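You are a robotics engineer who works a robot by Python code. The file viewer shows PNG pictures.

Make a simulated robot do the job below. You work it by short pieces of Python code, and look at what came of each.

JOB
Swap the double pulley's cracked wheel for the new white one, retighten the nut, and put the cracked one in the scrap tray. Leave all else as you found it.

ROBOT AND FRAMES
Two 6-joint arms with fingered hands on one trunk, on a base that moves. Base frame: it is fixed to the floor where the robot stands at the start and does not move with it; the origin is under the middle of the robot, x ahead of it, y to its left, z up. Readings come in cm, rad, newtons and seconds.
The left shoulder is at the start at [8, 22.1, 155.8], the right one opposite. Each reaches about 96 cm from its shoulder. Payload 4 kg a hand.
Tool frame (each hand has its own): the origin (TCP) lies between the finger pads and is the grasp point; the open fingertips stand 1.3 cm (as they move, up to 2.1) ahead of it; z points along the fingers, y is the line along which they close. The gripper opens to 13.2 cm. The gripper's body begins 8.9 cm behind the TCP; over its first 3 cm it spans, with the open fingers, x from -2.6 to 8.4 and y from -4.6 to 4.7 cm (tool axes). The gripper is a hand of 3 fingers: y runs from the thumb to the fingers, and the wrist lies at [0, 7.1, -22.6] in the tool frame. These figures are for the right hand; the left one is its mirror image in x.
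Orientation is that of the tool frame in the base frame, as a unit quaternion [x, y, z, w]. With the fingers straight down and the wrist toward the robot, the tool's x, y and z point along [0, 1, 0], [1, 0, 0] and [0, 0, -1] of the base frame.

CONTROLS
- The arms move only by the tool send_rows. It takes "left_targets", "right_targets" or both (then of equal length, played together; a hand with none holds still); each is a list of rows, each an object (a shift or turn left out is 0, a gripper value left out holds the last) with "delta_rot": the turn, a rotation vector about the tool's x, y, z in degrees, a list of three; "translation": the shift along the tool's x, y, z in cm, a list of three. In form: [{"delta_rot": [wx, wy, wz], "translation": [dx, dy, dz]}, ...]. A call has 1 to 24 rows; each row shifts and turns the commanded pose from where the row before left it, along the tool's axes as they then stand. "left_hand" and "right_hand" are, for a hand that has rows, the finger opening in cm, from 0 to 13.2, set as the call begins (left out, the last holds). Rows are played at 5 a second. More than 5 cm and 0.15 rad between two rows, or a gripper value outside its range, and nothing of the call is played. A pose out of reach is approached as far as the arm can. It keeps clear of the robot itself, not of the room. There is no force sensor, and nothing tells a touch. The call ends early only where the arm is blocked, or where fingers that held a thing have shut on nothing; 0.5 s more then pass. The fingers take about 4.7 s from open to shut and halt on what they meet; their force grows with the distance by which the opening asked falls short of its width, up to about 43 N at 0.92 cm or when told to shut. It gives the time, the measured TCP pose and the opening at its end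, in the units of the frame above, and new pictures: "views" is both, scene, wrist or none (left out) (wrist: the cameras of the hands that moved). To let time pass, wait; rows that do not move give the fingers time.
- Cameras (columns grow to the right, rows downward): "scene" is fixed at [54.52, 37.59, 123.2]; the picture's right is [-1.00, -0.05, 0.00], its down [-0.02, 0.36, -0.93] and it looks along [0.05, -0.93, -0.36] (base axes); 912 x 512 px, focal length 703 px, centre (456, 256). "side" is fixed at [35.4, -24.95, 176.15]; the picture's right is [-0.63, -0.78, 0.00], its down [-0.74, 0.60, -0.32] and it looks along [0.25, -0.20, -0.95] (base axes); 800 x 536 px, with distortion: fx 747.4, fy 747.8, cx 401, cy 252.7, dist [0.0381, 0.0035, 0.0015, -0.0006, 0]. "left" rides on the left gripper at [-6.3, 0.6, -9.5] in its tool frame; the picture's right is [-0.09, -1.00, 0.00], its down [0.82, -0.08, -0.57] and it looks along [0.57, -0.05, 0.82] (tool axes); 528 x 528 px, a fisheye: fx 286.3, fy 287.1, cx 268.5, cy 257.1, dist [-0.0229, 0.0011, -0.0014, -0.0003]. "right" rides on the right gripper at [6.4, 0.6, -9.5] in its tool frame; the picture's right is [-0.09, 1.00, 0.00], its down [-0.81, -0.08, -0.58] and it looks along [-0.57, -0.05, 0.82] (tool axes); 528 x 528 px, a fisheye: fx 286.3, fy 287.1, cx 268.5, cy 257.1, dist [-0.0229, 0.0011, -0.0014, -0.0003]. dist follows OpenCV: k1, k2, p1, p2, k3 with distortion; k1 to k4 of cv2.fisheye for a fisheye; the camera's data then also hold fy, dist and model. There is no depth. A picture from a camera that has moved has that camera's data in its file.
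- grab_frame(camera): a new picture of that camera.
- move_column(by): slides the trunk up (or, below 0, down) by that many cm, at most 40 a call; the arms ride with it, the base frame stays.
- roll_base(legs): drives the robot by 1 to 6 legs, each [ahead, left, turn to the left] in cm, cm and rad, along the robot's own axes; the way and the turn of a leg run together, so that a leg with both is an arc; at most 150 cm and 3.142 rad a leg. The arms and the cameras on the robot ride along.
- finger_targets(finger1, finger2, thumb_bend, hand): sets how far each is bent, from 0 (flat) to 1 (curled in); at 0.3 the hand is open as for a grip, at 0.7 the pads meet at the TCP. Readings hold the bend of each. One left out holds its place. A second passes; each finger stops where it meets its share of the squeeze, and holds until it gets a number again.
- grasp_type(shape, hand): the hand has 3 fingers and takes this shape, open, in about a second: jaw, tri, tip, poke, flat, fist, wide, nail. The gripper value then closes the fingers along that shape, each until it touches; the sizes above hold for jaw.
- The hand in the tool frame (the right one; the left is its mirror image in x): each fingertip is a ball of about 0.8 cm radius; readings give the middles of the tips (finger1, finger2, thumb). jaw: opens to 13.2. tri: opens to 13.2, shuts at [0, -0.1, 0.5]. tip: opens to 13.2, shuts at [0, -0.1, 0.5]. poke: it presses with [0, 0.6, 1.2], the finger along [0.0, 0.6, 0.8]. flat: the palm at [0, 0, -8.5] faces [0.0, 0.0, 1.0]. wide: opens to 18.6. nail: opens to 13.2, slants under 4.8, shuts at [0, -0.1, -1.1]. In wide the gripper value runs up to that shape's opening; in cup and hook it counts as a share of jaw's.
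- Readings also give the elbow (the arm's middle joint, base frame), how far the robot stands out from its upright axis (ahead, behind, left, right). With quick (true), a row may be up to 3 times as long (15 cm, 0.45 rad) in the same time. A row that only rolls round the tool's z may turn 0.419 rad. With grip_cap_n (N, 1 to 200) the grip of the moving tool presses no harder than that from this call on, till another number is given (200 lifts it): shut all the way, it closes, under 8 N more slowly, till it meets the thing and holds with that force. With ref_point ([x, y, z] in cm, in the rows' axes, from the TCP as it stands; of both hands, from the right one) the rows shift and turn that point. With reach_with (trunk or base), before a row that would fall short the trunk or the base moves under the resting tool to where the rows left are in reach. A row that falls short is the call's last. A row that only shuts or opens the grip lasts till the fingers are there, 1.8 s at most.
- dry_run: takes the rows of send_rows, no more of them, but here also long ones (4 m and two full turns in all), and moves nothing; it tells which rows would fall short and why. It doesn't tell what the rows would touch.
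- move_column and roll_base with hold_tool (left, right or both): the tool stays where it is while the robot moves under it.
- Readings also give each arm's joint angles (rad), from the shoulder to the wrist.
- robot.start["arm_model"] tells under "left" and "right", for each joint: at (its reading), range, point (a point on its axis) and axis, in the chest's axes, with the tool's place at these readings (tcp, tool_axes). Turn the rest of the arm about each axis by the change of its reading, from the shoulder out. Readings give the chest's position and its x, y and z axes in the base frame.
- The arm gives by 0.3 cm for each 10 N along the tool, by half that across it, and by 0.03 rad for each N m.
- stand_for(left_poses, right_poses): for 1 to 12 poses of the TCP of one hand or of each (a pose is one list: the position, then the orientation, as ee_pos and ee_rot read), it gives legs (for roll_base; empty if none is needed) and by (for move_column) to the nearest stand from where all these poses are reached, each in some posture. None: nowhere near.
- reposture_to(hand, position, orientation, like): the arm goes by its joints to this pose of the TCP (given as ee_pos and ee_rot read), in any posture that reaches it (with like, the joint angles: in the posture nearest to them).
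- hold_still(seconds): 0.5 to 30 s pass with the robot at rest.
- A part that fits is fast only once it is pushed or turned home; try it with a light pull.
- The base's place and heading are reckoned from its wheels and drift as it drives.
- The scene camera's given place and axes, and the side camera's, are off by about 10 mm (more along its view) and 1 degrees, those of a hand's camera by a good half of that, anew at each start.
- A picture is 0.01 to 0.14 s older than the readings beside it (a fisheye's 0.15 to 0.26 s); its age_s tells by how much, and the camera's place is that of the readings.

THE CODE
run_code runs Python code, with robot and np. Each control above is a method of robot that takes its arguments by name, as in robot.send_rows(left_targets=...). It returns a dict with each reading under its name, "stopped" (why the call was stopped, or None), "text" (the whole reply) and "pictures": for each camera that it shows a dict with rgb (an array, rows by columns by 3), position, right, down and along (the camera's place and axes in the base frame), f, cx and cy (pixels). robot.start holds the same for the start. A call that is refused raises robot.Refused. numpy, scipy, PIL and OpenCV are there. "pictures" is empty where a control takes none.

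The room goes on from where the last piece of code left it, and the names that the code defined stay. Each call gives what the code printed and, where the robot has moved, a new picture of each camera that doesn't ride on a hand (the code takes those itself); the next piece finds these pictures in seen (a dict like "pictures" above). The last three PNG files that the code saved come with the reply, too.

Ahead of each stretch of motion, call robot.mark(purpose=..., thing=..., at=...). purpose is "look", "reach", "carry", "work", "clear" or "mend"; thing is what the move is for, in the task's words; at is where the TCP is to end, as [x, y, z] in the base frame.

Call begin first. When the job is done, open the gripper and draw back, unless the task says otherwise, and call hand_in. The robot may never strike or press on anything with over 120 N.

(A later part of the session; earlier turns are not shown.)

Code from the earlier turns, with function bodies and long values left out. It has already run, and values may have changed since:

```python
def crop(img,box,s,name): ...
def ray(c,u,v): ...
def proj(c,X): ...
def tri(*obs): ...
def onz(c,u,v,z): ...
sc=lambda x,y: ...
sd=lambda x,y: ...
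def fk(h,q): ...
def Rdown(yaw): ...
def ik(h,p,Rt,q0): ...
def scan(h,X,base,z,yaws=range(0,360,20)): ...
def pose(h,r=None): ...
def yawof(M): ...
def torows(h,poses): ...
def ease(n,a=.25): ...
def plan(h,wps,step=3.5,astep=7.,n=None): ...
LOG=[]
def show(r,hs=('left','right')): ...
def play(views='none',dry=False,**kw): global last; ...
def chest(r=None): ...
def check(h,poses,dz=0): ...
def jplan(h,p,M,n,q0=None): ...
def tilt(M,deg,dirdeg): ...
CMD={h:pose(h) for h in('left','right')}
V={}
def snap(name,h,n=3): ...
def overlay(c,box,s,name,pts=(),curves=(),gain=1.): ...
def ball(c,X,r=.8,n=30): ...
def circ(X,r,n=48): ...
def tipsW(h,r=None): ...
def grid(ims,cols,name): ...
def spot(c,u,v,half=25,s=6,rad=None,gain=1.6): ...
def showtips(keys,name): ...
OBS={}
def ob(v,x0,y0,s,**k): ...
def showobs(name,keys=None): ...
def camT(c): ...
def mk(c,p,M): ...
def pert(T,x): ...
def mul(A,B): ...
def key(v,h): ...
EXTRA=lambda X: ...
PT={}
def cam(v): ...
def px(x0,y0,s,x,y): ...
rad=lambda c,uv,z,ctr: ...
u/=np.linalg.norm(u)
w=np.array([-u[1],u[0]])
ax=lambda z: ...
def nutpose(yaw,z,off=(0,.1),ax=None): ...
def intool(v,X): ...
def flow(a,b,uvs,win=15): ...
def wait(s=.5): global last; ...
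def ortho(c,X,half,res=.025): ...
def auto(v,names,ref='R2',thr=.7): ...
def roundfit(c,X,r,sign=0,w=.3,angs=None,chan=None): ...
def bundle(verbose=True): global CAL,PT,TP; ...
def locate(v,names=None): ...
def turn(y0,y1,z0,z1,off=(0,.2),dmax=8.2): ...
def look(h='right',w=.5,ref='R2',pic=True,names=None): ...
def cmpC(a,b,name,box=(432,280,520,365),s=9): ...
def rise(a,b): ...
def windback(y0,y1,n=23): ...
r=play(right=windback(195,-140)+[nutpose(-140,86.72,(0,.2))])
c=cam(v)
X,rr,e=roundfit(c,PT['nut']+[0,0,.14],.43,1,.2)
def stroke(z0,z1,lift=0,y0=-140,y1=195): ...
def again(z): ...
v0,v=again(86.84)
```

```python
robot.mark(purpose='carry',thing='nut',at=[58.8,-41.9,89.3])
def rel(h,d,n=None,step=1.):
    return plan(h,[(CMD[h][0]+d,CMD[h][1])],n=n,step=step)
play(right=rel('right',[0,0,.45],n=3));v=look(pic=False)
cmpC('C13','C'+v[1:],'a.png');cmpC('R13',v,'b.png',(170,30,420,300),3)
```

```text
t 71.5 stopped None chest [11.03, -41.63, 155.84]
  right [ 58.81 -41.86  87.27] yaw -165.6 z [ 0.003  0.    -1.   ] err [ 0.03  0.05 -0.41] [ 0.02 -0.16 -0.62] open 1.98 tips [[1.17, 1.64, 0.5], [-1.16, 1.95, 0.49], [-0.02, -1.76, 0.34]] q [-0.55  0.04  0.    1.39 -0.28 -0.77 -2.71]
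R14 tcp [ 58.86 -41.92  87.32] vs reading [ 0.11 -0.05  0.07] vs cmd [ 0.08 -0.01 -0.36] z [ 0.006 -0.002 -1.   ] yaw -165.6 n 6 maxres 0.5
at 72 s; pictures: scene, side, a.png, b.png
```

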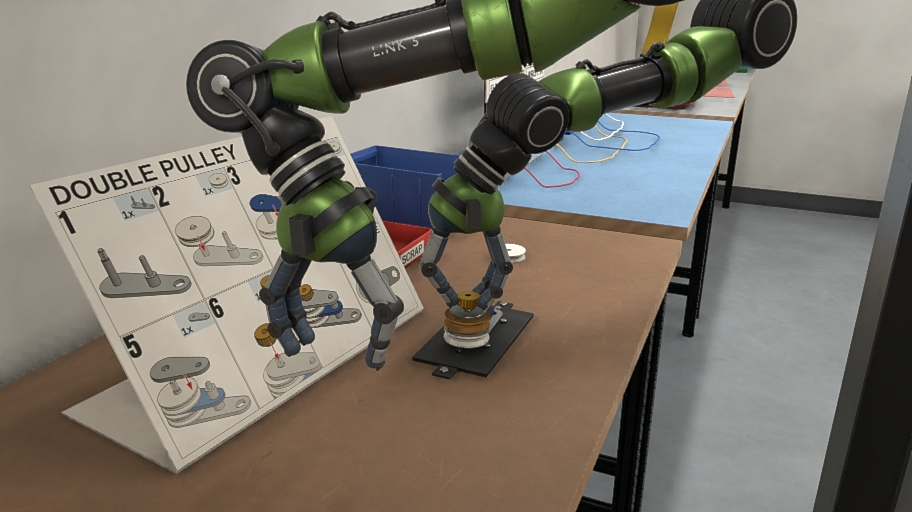

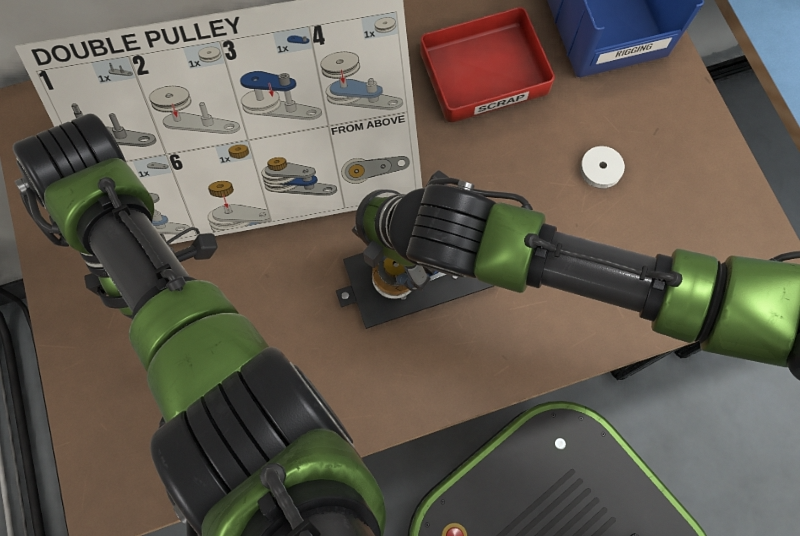

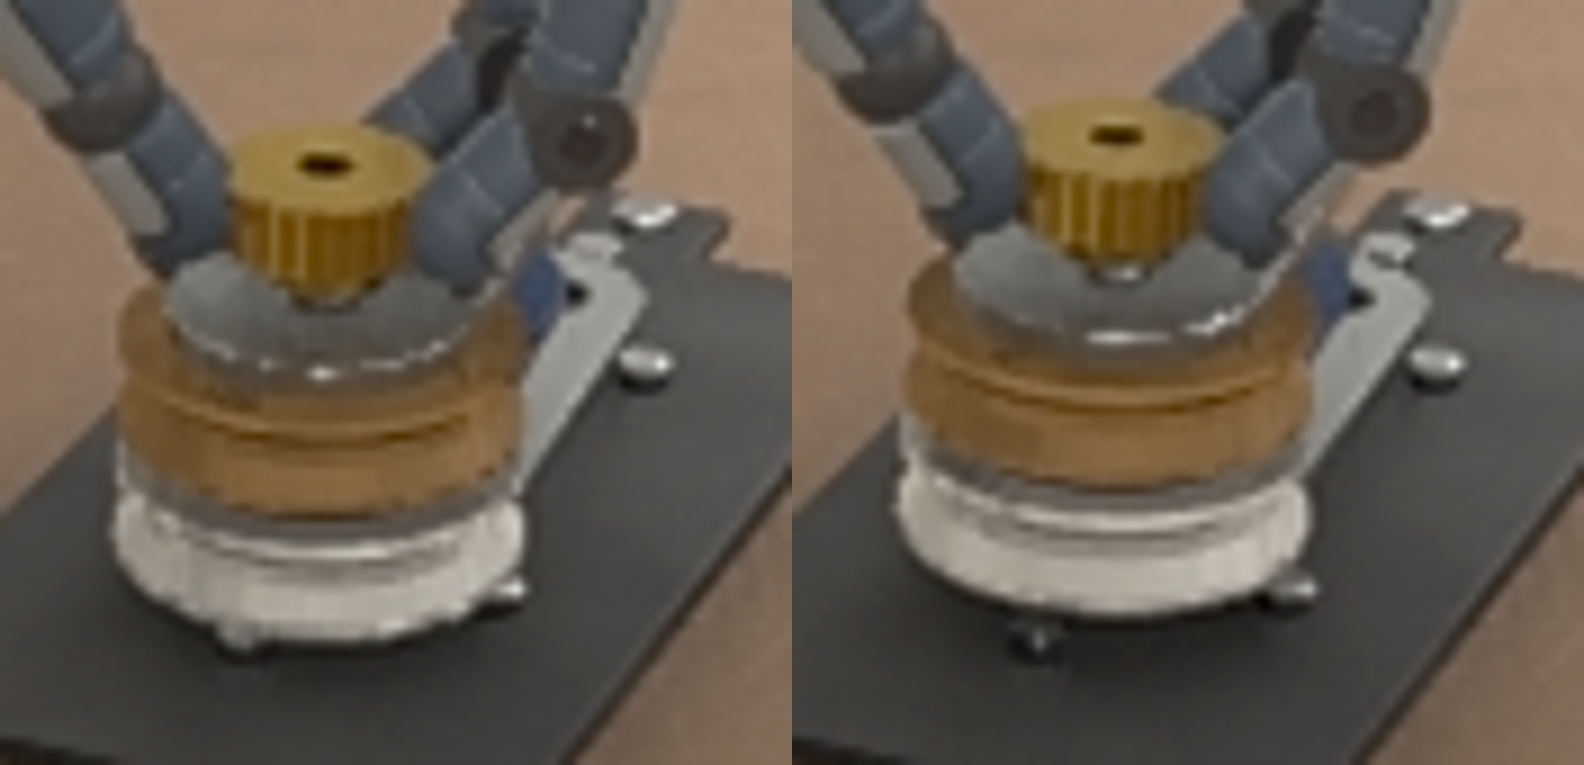

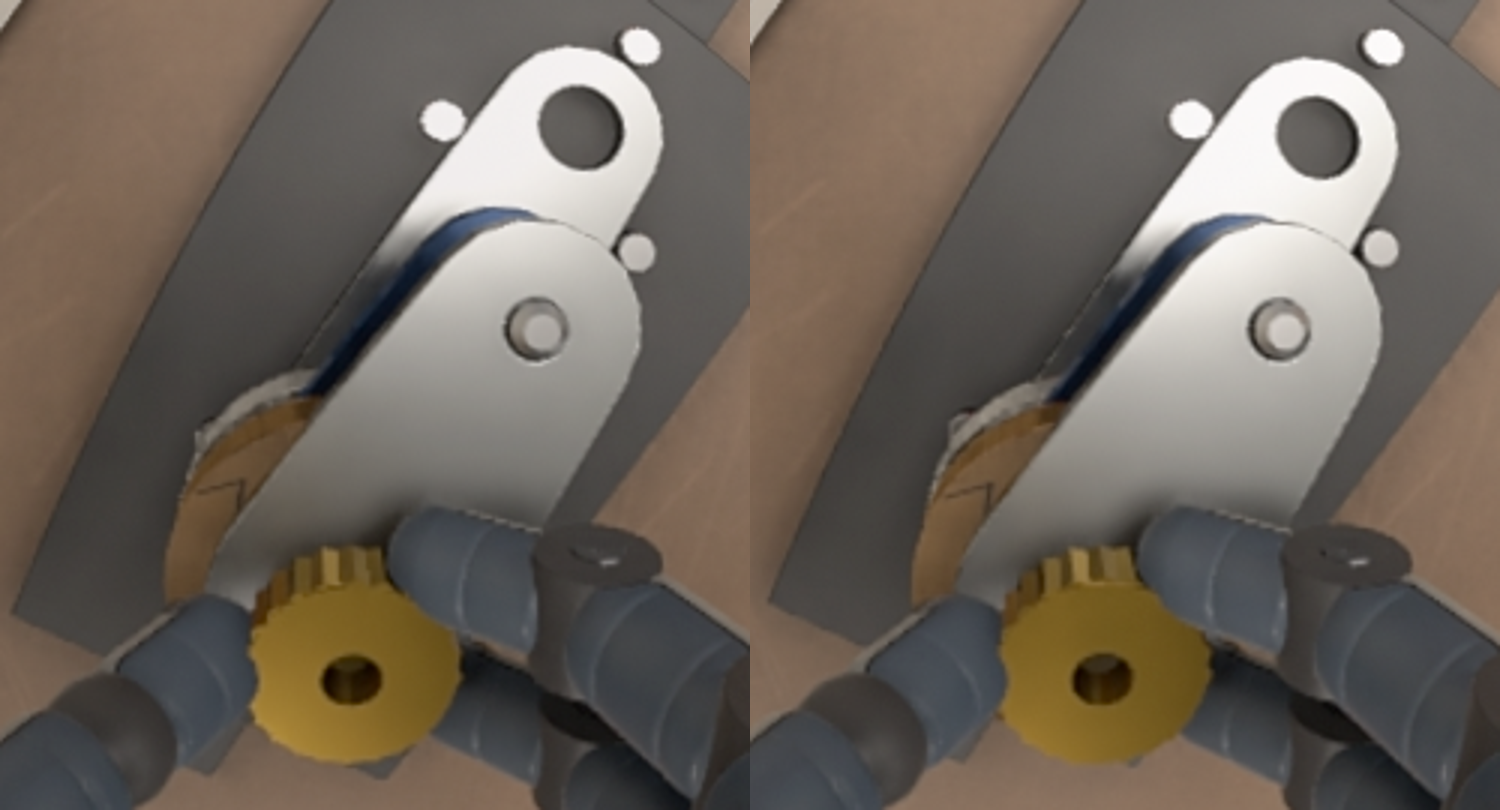

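```python
robot.mark(purpose='work',thing='nut (unscrew)',at=[58.8,-41.9,86.85])
play(right=rel('right',[-.03,-.05,-.47],n=3));v=look(pic=False)
cmpC('C13','C'+v[1:],'a.png');cmpC('R13',v,'b.png',(170,30,420,300),3)
grid([overlay(V[k],(235,190,345,300),4,None,gain=1.5) for k in('R4','R10','R12','R8','R11','R13','R14',v)],4,'c.png')
print([ (r['clock'],r['right_ee_pos'],r['chest position'][2],r['trunk travel left (down, up)']) for r in LOG[-12:]]);print(LOG[-3]['text'])
```

```text
t 73.2 stopped None chest [10.96, -41.63, 155.85]
  right [ 58.86 -41.91  87.13] yaw -165.5 z [ 0.003  0.    -1.   ] err [ 0.11  0.05 -0.08] [ 0.02 -0.16 -0.46] open 1.99 tips [[1.17, 1.64, 0.5], [-1.16, 1.95, 0.49], [-0.02, -1.76, 0.34]] q [-0.55  0.04  0.    1.38 -0.28 -0.76 -2.71]
R15 tcp [ 58.91 -41.95  87.12] vs reading [ 0.01 -0.05  0.09] vs cmd [ 0.15  0.   -0.09] z [ 0.005 -0.002 -1.   ] yaw -165.7 n 6 maxres 0.4
[(38.1, [58.77, -41.91, 86.66], 155.94, [-81.1, 2.9]), (40.1, [58.78, -41.92, 86.64], 155.94, [-81.1, 2.9]), (45.3, [58.41, -42.03, 86.67], 155.94, [-81.1, 2.9]), (50.1, [58.97, -41.87, 86.96], 155.94, [-81.1, 2.9]), (51.2, [58.77, -41.86, 86.72], 155.94, [-81.1, 2.9]), (52.4, [58.76, -41.88, 86.71], 155.94, [-81.1, 2.9]), (57.6, [58.8, -41.81, 86.74], 155.94, [-81.1, 2.9]), (59.9, [58.78, -41.84, 86.7], 155.94, [-81.1, 2.9]), (65.1, [58.44, -41.97, 86.72], 155.83, [-81.1, 2.9]), (70.2, [58.81, -41.88, 86.78], 155.84, [-81.1, 2.9]), (71.5, [58.81, -41.86, 87.27], 155.84, [-81.1, 2.9]), (73.2, [58.86, -41.91, 87.13], 155.85, [-81.1, 2.9])]
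clock: 70.2
left_ee_pos: [69.63, -17.86, 93.09]
left_ee_rot: [0.822, 0.569, -0.003, 0.003]
left_opening: 6.45
left_shape: jaw
left_bend: [0.5, 0.5, 0.51]
left_fingertips: [[-1.24, 4.03, 0.61], [1.18, 4.06, 0.61], [-0.04, -4.09, 0.46]]
left_joint angles: [-0.005, 0.621, 0.0, 0.71, -0.237, -1.986, -0.375]
left_elbow: [43.91, -20.19, 127.43]
right_ee_pos: [58.81, -41.88, 86.78]
right_ee_rot: [0.791, -0.612, 0.001, 0.0]
right_opening: 1.98
right_shape: jaw
right_bend: [0.65, 0.63, 0.64]
right_fingertips: [[1.17, 1.64, 0.5], [-1.16, 1.95, 0.49], [-0.02, -1.76, 0.34]]
right_joint angles: [-0.55, 0.047, 0.0, 1.368, -0.281, -0.756, -2.71]
right_elbow: [23.5, -60.84, 118.46]
right joints allow a turn about the tool's z of: [5.934, -0.175]
trunk travel left (down, up): [-81.1, 2.9]
robot x, y, heading: [10.37, -41.71, -0.003]
stands out: [71.3, 29.0, 29.4, 31.9]
chest position: [11.01, -41.63, 155.84]
chest axes: [[1.0, -0.0039, -0.0027], [0.0039, 1.0, -0.0004], [0.0027, 0.0003, 1.0]]
at 74 s; pictures: scene, side, a.png, b.png, c.png
```

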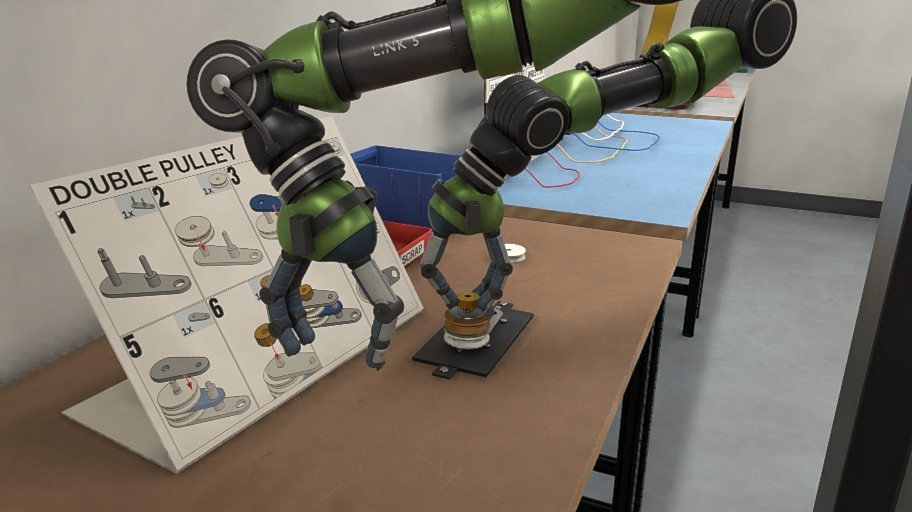

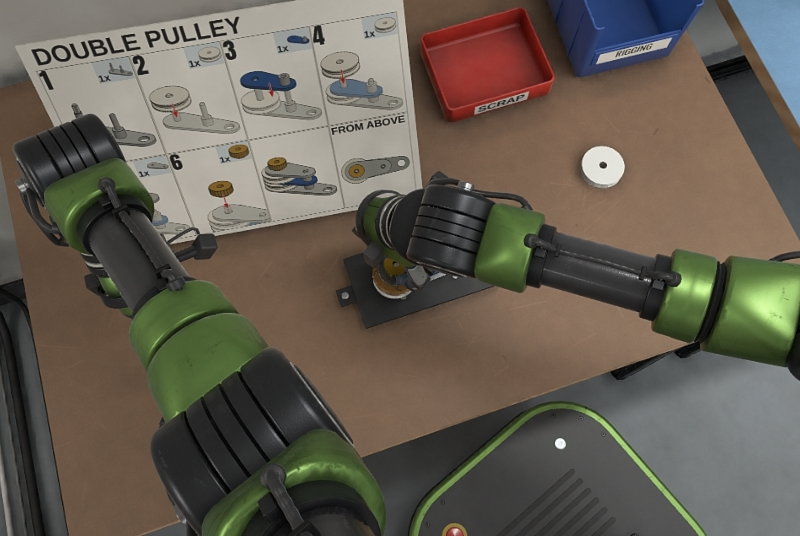

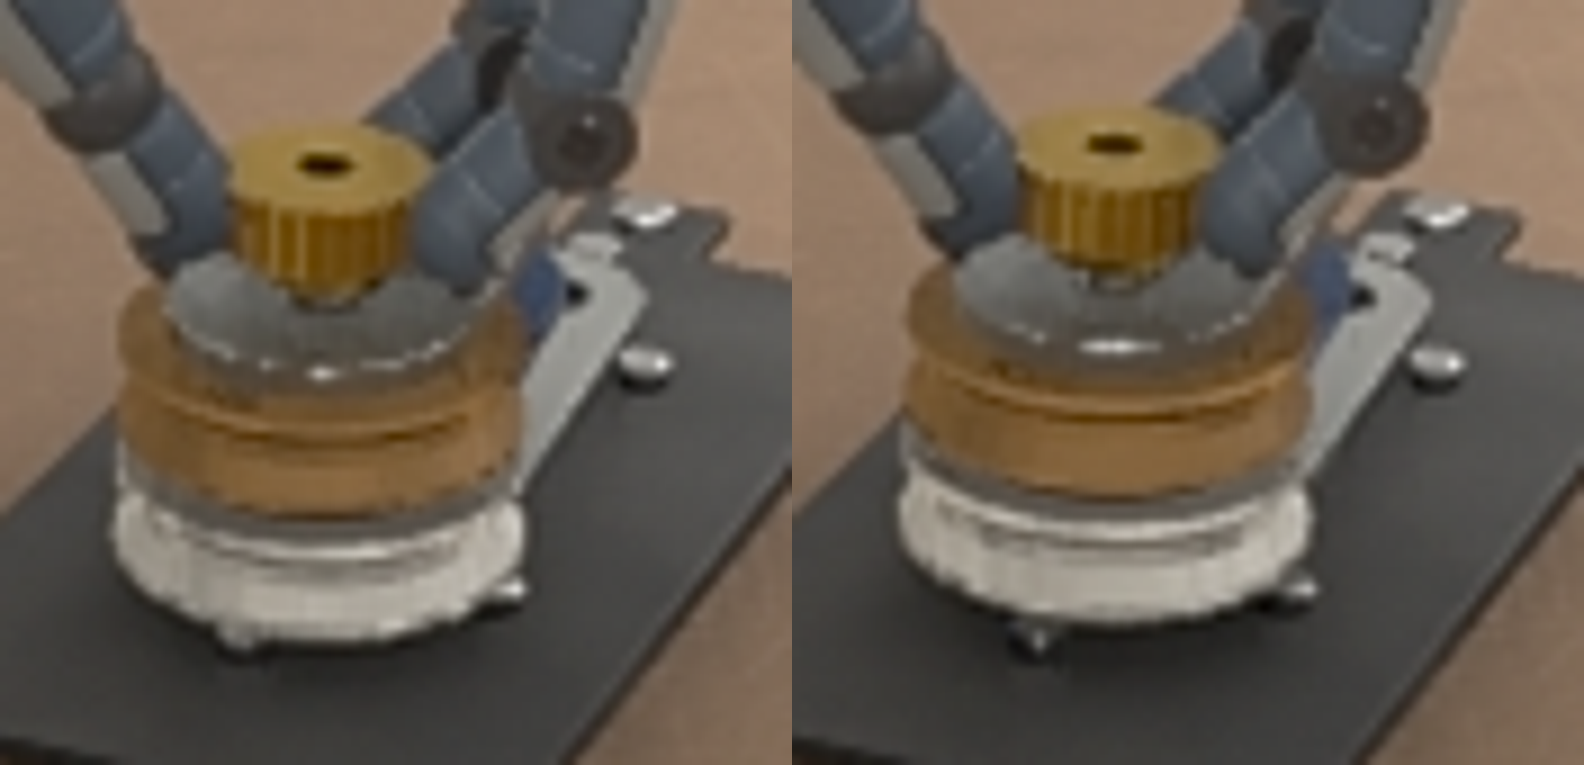

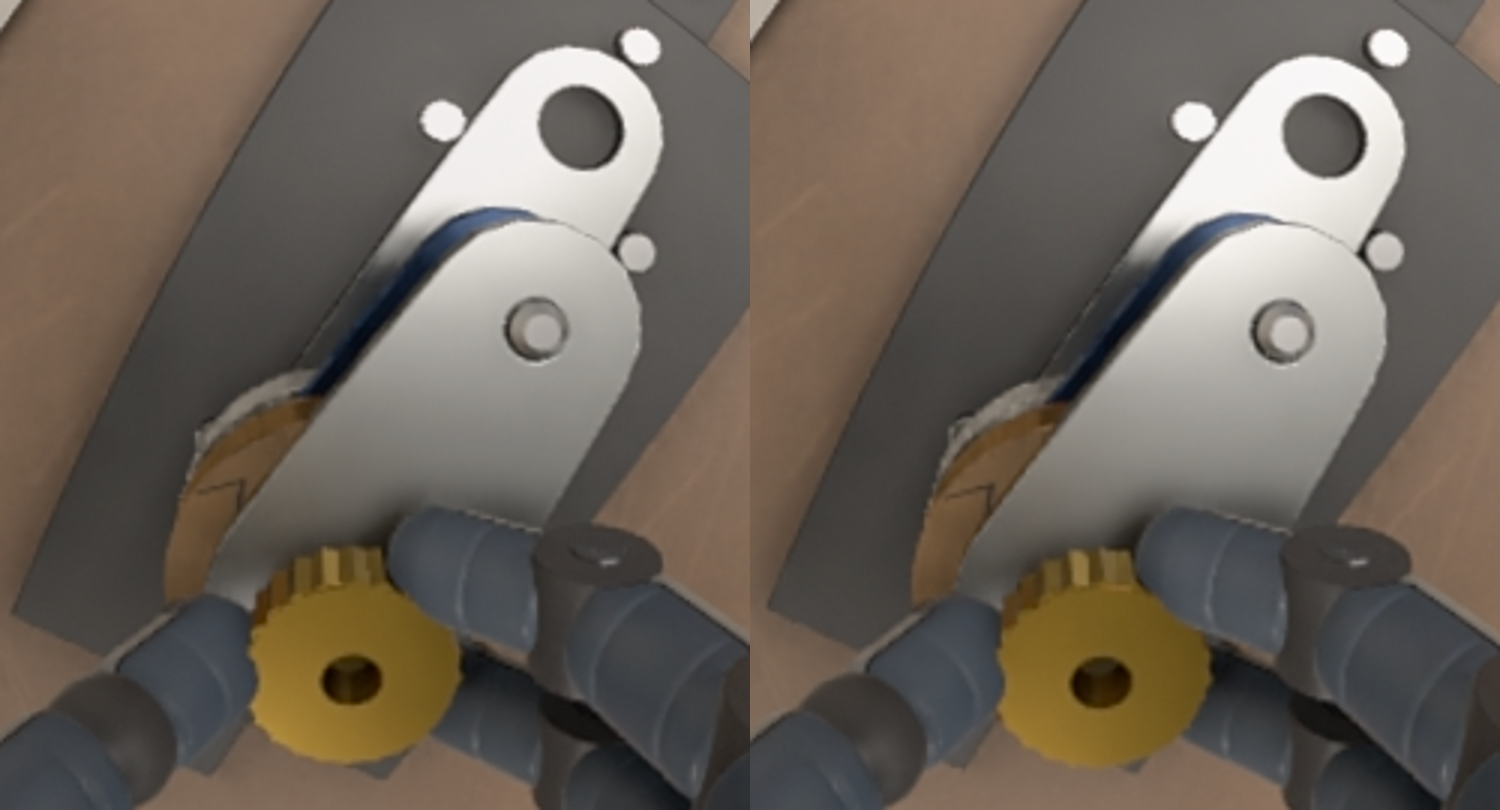

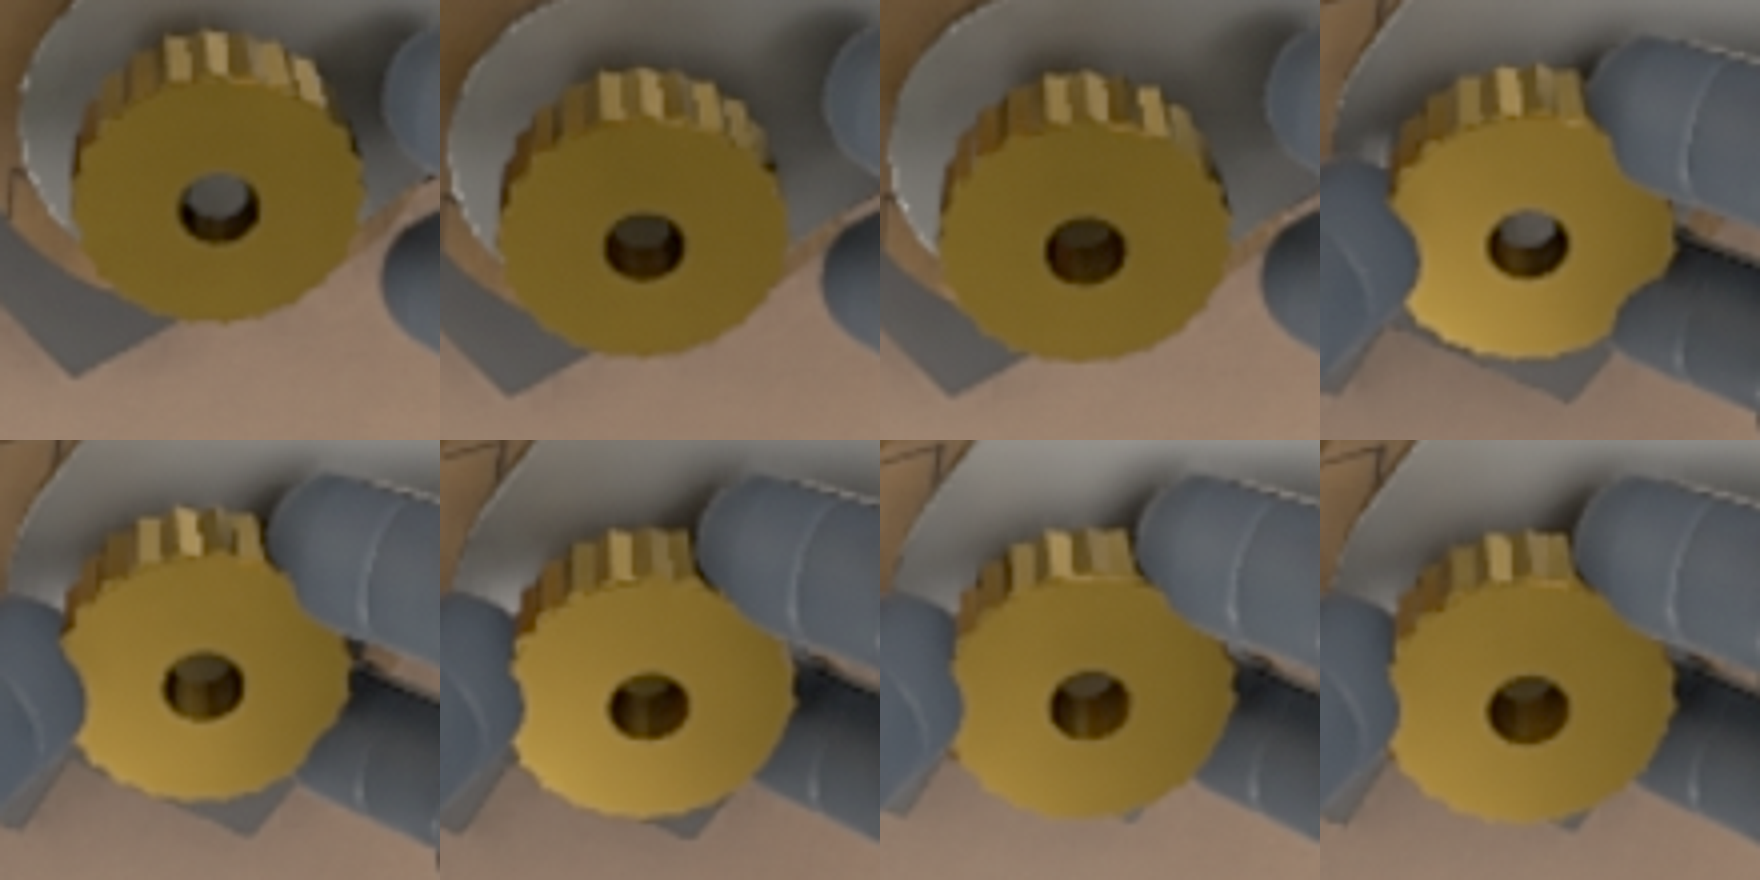

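```python
play(right=rel('right',[-.08,-.18,-.25],n=3));v1=look(pic=False)
play(right=[CMD['right']],right_hand=4.4);v=look(pic=False)
grid([overlay(V[k],(432,280,520,365),6,None,gain=1.3) for k in('C12','C'+v1[1:],'C'+v[1:])],3,'a.png')
grid([overlay(V[k],(255,220,325,290),7,None,gain=1.5) for k in('R8','R11','R13','R12',v1,v)],3,'c.png')
cmpC('R8',v,'b.png',(170,30,420,300),3)
```

```text
t 74.5 stopped None chest [10.97, -41.7, 155.94]
  right [ 58.92 -41.9   87.16] yaw -165.6 z [ 0.006  0.001 -1.   ] err [0.25 0.24 0.2 ] [ 0.04 -0.32 -0.62] open 2.04 tips [[1.19, 1.63, 0.39], [-1.16, 1.95, 0.49], [0.01, -1.83, 0.28]] q [-0.55  0.04  0.    1.38 -0.28 -0.75 -2.71]
R16 tcp [ 58.89 -41.99  87.08] vs reading [ 0.05 -0.01 -0.01] vs cmd [0.22 0.15 0.12] z [ 0.008 -0.001 -1.   ] yaw -165.7 n 6 maxres 0.6
t 76.2 stopped None chest [11.02, -41.73, 155.93]
  right [ 58.62 -42.17  86.7 ] yaw -165.5 z [ 0.003 -0.002 -1.   ] err [-0.05 -0.03 -0.26] [-0.14 -0.18 -0.46] open 4.36 tips [[1.14, 2.95, 0.5], [-1.22, 3.13, 0.48], [0.03, -3.15, 0.41]] q [-0.55  0.04  0.    1.37 -0.28 -0.75 -2.71]
R17 tcp [ 58.73 -42.17  86.73] vs reading [ 0.06 -0.08  0.05] vs cmd [ 0.06 -0.03 -0.23] z [ 0.006 -0.004 -1.   ] yaw -165.7 n 7 maxres 0.6
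at 77 s; pictures: scene, side, a.png, c.png, b.png
```

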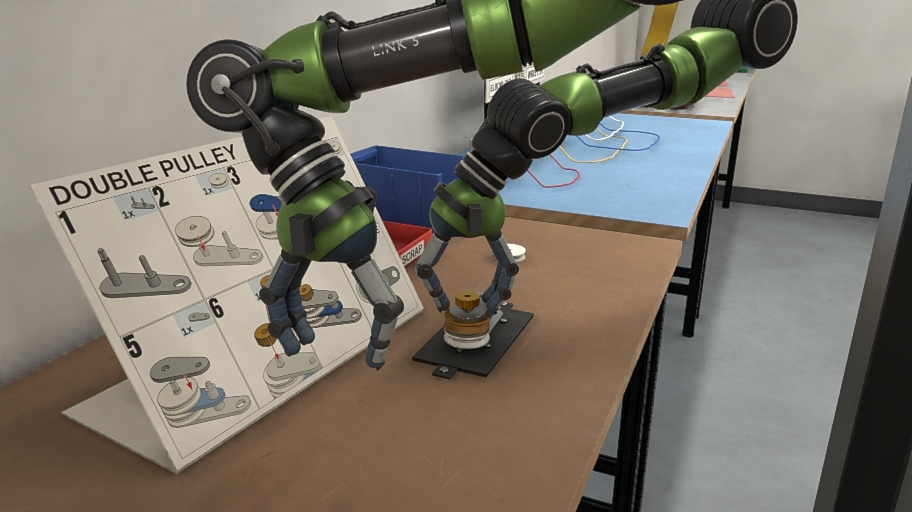

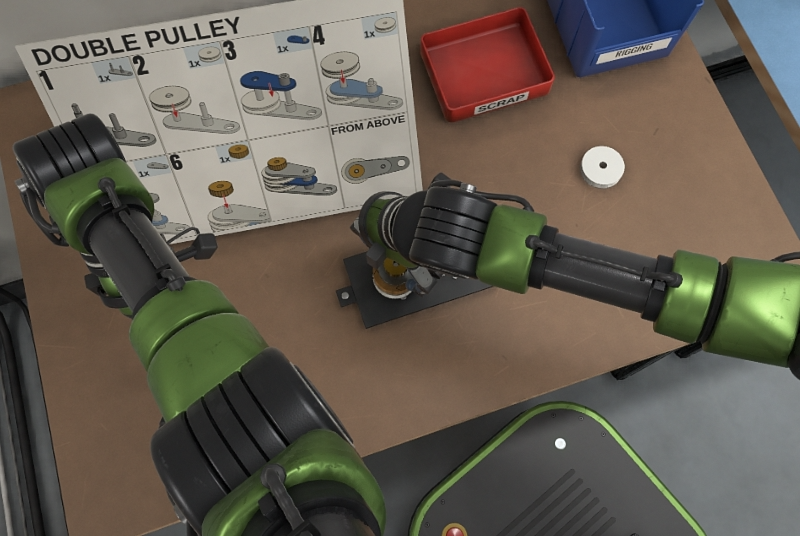

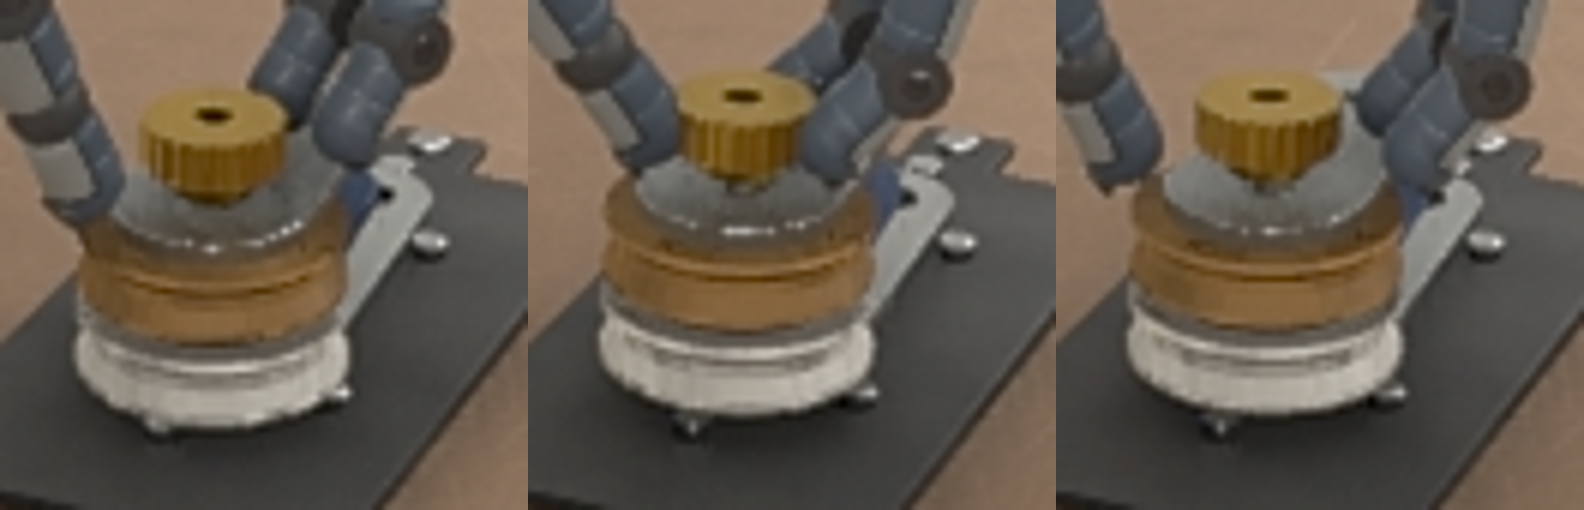

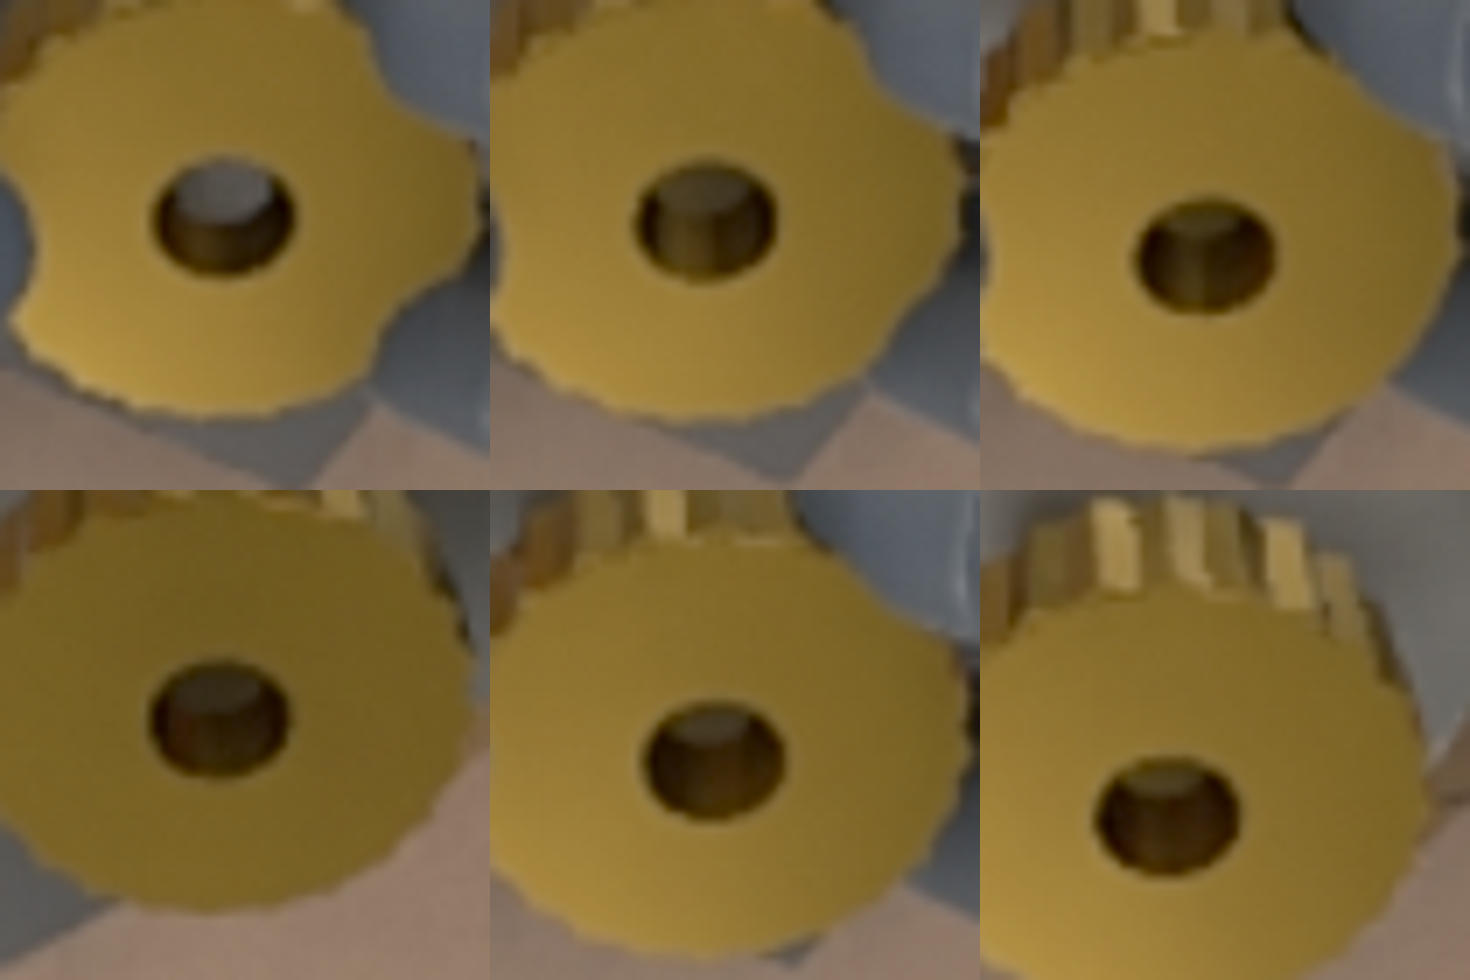

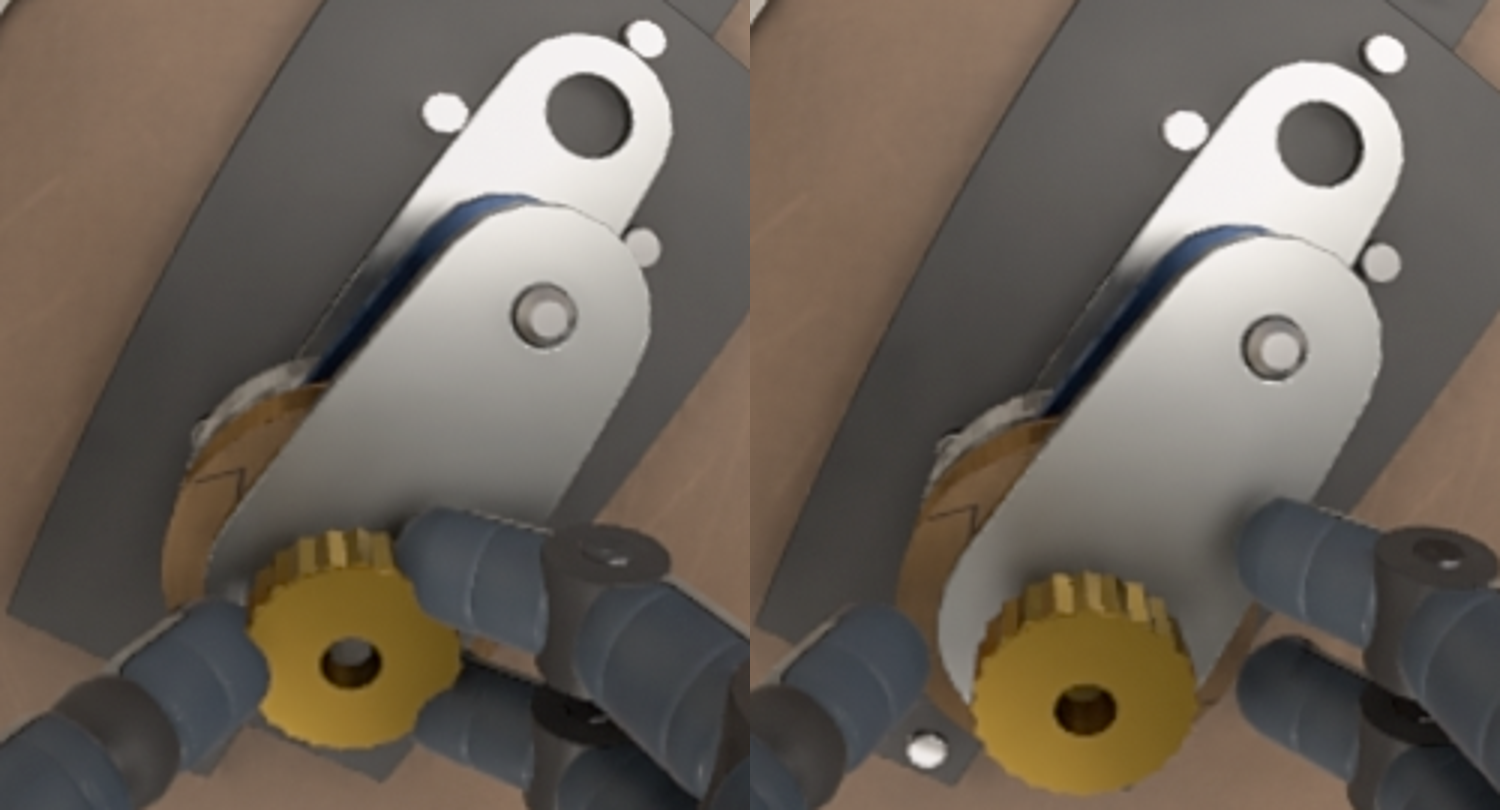

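```python
ob('R6',90,40,3.5,c1=(883,132),c2=(272,304),c3=(585,1031))
drop=['R9','R11','R13','R14','R15','R16']
OBS={k:x for k,x in OBS.items() if k[0] not in drop and k not in[('R5','pin'),('R5','eye')]}
showobs('a.png',[k for k in OBS if k[0] in('R6','R7','R8','R10','R12','R17')])
bundle(['R6','R7','R8','R17'])
for v in('R4','R8','R10','R12','R17'):
    c=cam(v);X,rr,e=roundfit(c,PT['eye'],.85,1,.35,angs=np.arange(0,360,5));d=(X-PT['eye'])[:2];print(v,'eye u,w',(d@u).round(2),(d@w).round(2),rr.round(2),e.round(3))
for v,cv in(('R4','C3'),('R10','C10'),('R12','C12'),('R17','C17')):
    g=V[cv]['rgb'][290:306,460:476].astype(float).sum(2);wt=np.clip(np.median(g)*.8-g,0,None);k=np.unravel_index(wt.argmax(),wt.shape);yy,xx=np.mgrid[:16,:16];wt*=(abs(yy-k[0])<3)
    uvC=(460+(wt*xx).sum()/wt.sum(),290+(wt*yy).sum()/wt.sum())
    z={'R4':0,'R10':.12,'R12':.24,'R17':.65}[v]
    X,rr,e=roundfit(cam(v),PT['nut']+[0,0,z],.43,1,.2);Y=tri((cam(cv),*uvC),(cam(v),*proj(cam(v),X)[0]));print(v,Y,rr.round(2),e.round(3),intool(v,Y[0]).round(2),cam(v)['T'][0].round(2))
```

```text
R17 {'c1': 0.4, 'c3': 0.2, 'scrL': 0.3, 'scrR': 0.1, 'pegA': 0.3, 'pegB': 0.3, 'pegE': 0.6}
R6 {'c1': 0.7, 'c2': 0.3, 'c3': 0.1, 'scrL': 0.3, 'scrR': 0.4}
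R7 {'c2': 0.2, 'c3': 0.3, 'c4': 0.9, 'scrR': 0.1, 'pegA': 0.4, 'pegE': 0.1}
R8 {'c1': 0.5, 'c2': 0.6, 'c3': 0.1, 'scrR': 0.1, 'pegB': 0.2, 'pegE': 0.3}
[[ 0.204 -0.363 -0.246  0.008 -0.003  0.002]
 [ 0.219  0.142  0.167 -0.002 -0.001 -0.002]]
c1 [ 65.24 -37.92  80.57] [0.05 0.05 0.07]
new [ 53.31 -74.01  81.49] [0.14 0.15 0.11]
nut [ 58.57 -41.81  86.68] [0.04 0.04 0.06]
pin [ 56.74 -46.67  85.31] [0.05 0.04 0.07]
(20.8, 'right') [ 58.51 -41.67  86.57] [ 0.03 -0.   -0.02] [-0.001 -0.006 -1.   ]
(25.0, 'right') [ 58.63 -42.01  86.55] [0.07 0.   0.05] [-0.002 -0.003 -1.   ]
(29.5, 'right') [ 58.79 -41.79  86.59] [-0.06  0.01  0.01] [-0.    -0.001 -1.   ]
(38.6, 'right') [ 58.77 -41.82  86.65] [-0.02  0.01 -0.04] [-0.001  0.001 -1.   ]
(58.1, 'right') [ 58.79 -41.81  86.71] [-0.03 -0.03  0.01] [-0.    -0.002 -1.   ]
(76.7, 'right') [ 58.7  -42.13  86.7 ] [ 0.03 -0.04  0.01] [ 0.003 -0.004 -1.   ]
R4 eye u,w 0.01 -0.01 0.8 0.011
R8 eye u,w 0.06 0.05 0.81 0.01
R10 eye u,w 0.07 0.01 0.8 0.011
R12 eye u,w 0.04 0.02 0.8 0.012
R17 eye u,w -0.23 0.04 0.81 0.008
R4 (array([ 58.58, -41.81,  86.68]), [0.0, 0.0]) 0.42 0.008 [0.31 0.37 0.02] [ 58.66 -41.34  86.7 ]
R10 (array([ 58.61, -41.91,  86.78]), [0.02, 0.02]) 0.42 0.01 [-0.04  0.18 -0.13] [ 58.77 -41.82  86.65]
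R12 (array([ 58.61, -41.88,  86.89]), [0.01, 0.01]) 0.42 0.005 [-0.06  0.19 -0.18] [ 58.79 -41.81  86.71]
R17 (array([ 58.62, -41.76,  87.39]), [0.0, 0.0]) 0.43 0.008 [-0.37 -0.02 -0.69] [ 58.7  -42.13  86.7 ]
at 77 s; pictures: a.png
```

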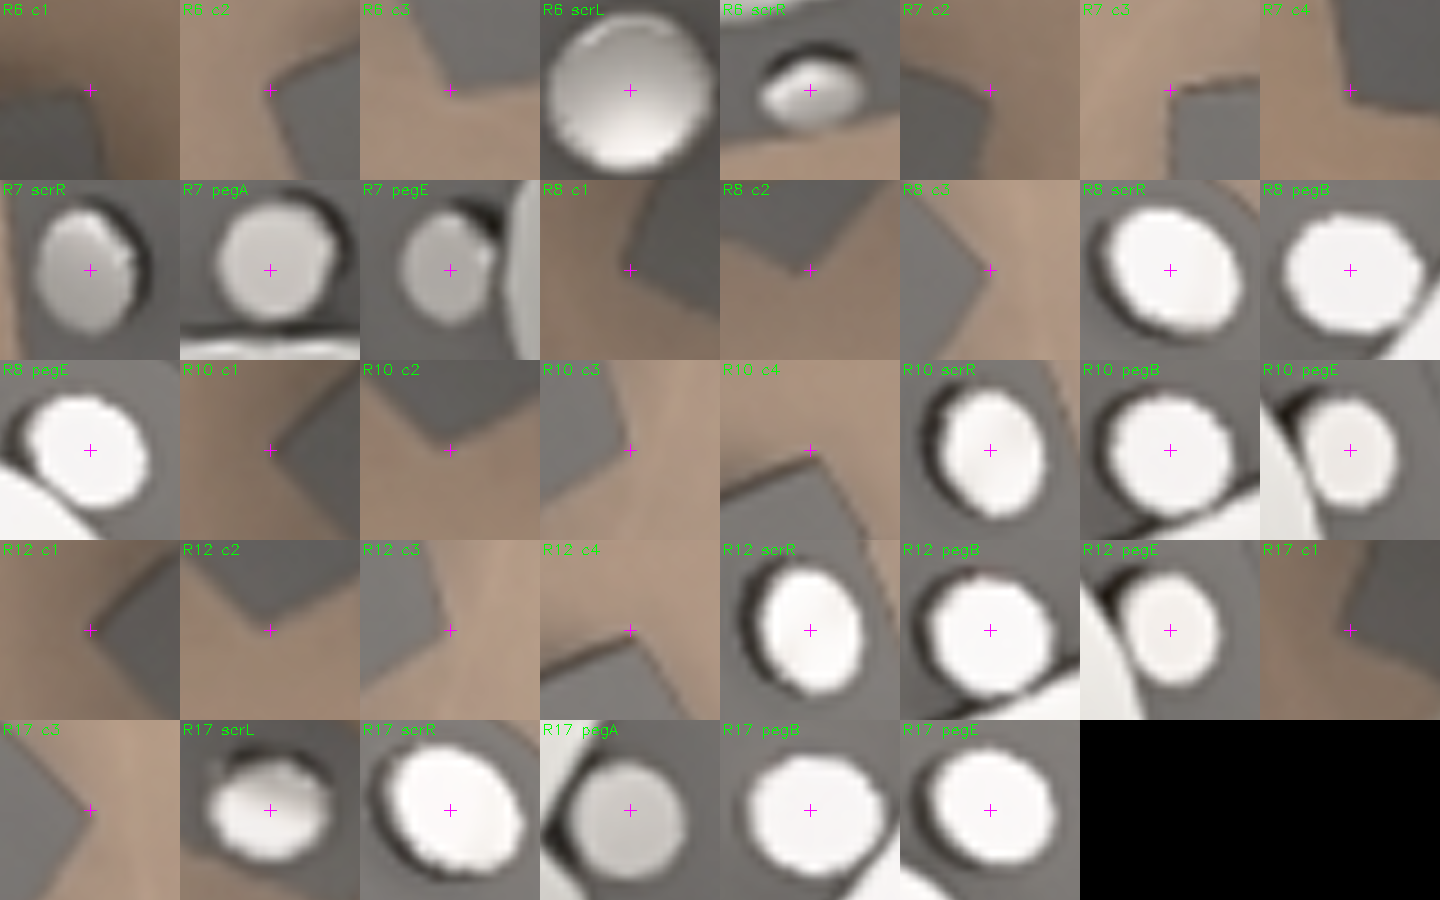

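```python
def sync(v):
    h=V[v]['hand'];CMD[h]=tuple(np.array(a) for a in cam(v)['T'])
sync('R17');AX=np.array([58.58,-41.81]);u3=np.r_[u,0];w3=np.r_[w,0]
A2=np.array([58.62,-41.76])
robot.mark(purpose='mend',thing='pulley (reseat in its jig)',at=[58.7,-41.7,86.9])
p0=nutpose(-140,87.27,(0,.2),A2)[0]
pre=plan('right',[(p0,Rdown(190))],n=2)
r=play(right=pre+[(p0,Rdown(190-330*k)) for k in ease(22,.15)]);assert not r['stopped']
v=look(pic=False,ref='R4');sync(v)
X,rr,e=roundfit(cam(v),[58.62,-41.76,87.39],.43,1,.2);print(X,intool(v,X))
assert abs(intool(v,X)[0])<.13
play(right=[CMD['right']],right_hand=0,grip_cap_n=30)
p0,M0=CMD['right']
play(right=plan('right',[(p0+u3*.33+[0,0,.05],M0)],n=3));v=look(pic=False,ref='R4')
def eye(v):
    X,rr,e=roundfit(cam(v),PT['eye'],.82,1,.35,angs=np.arange(0,360,5));d=(X-PT['eye'])[:2];print(v,'eye u,w',(d@u).round(2),(d@w).round(2),rr.round(2),e.round(3))
eye(v)
cmpC('C12','C'+v[1:],'a.png');cmpC('R12',v,'b.png',(200,50,470,320),3)
```

```text
t 82.1 stopped None chest [11.1, -41.59, 155.86]
  right [ 58.86 -41.69  87.25] yaw -139.9 z [-0.003  0.003 -1.   ] err [ 0.09 -0.06 -0.02] [0.2  0.16 0.1 ] open 4.42 tips [[1.22, 2.98, 0.52], [-1.22, 3.13, 0.48], [0.03, -3.15, 0.41]] q [-0.47  0.05  0.    1.38  0.22 -0.76  2.8 ]
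R18 tcp [ 58.78 -41.64  87.28] vs reading [-0.07 -0.01 -0.02] vs cmd [ 0.01 -0.    0.01] z [-0.003  0.002 -1.   ] yaw -140.0 n 7 maxres 0.6
[ 58.588671   -41.83237824  87.39      ] [ 0.02549499  0.27485195 -0.11301071]
t 84.1 stopped None chest [11.12, -41.58, 155.86]
  right [ 58.83 -41.68  87.2 ] yaw -139.8 z [-0.004  0.002 -1.   ] err [ 0.05 -0.04 -0.08] [-0.04  0.04  0.23] open 2.16 tips [[1.14, 1.79, 0.5], [-1.3, 1.73, 0.46], [0.01, -1.67, 0.34]] q [-0.47  0.05  0.    1.38  0.22 -0.76  2.8 ]
t 85.0 stopped None chest [11.11, -41.59, 155.86]
  right [ 58.77 -41.85  87.22] yaw -139.8 z [-0.004  0.002 -1.   ] err [ 0.1   0.1  -0.11] [-0.04  0.04  0.23] open 2.16 tips [[1.14, 1.79, 0.5], [-1.3, 1.73, 0.46], [0.03, -1.76, 0.27]] q [-0.47  0.04  0.    1.39  0.22 -0.76  2.8 ]
R19 tcp [ 58.68 -41.94  87.26] vs reading [-0.05 -0.    0.06] vs cmd [ 0.01  0.01 -0.07] z [-0.004  0.001 -1.   ] yaw -140.0 n 8 maxres 0.6
R19 eye u,w 0.08 0.01 0.8 0.012
at 86 s; pictures: scene, side, a.png, b.png
```

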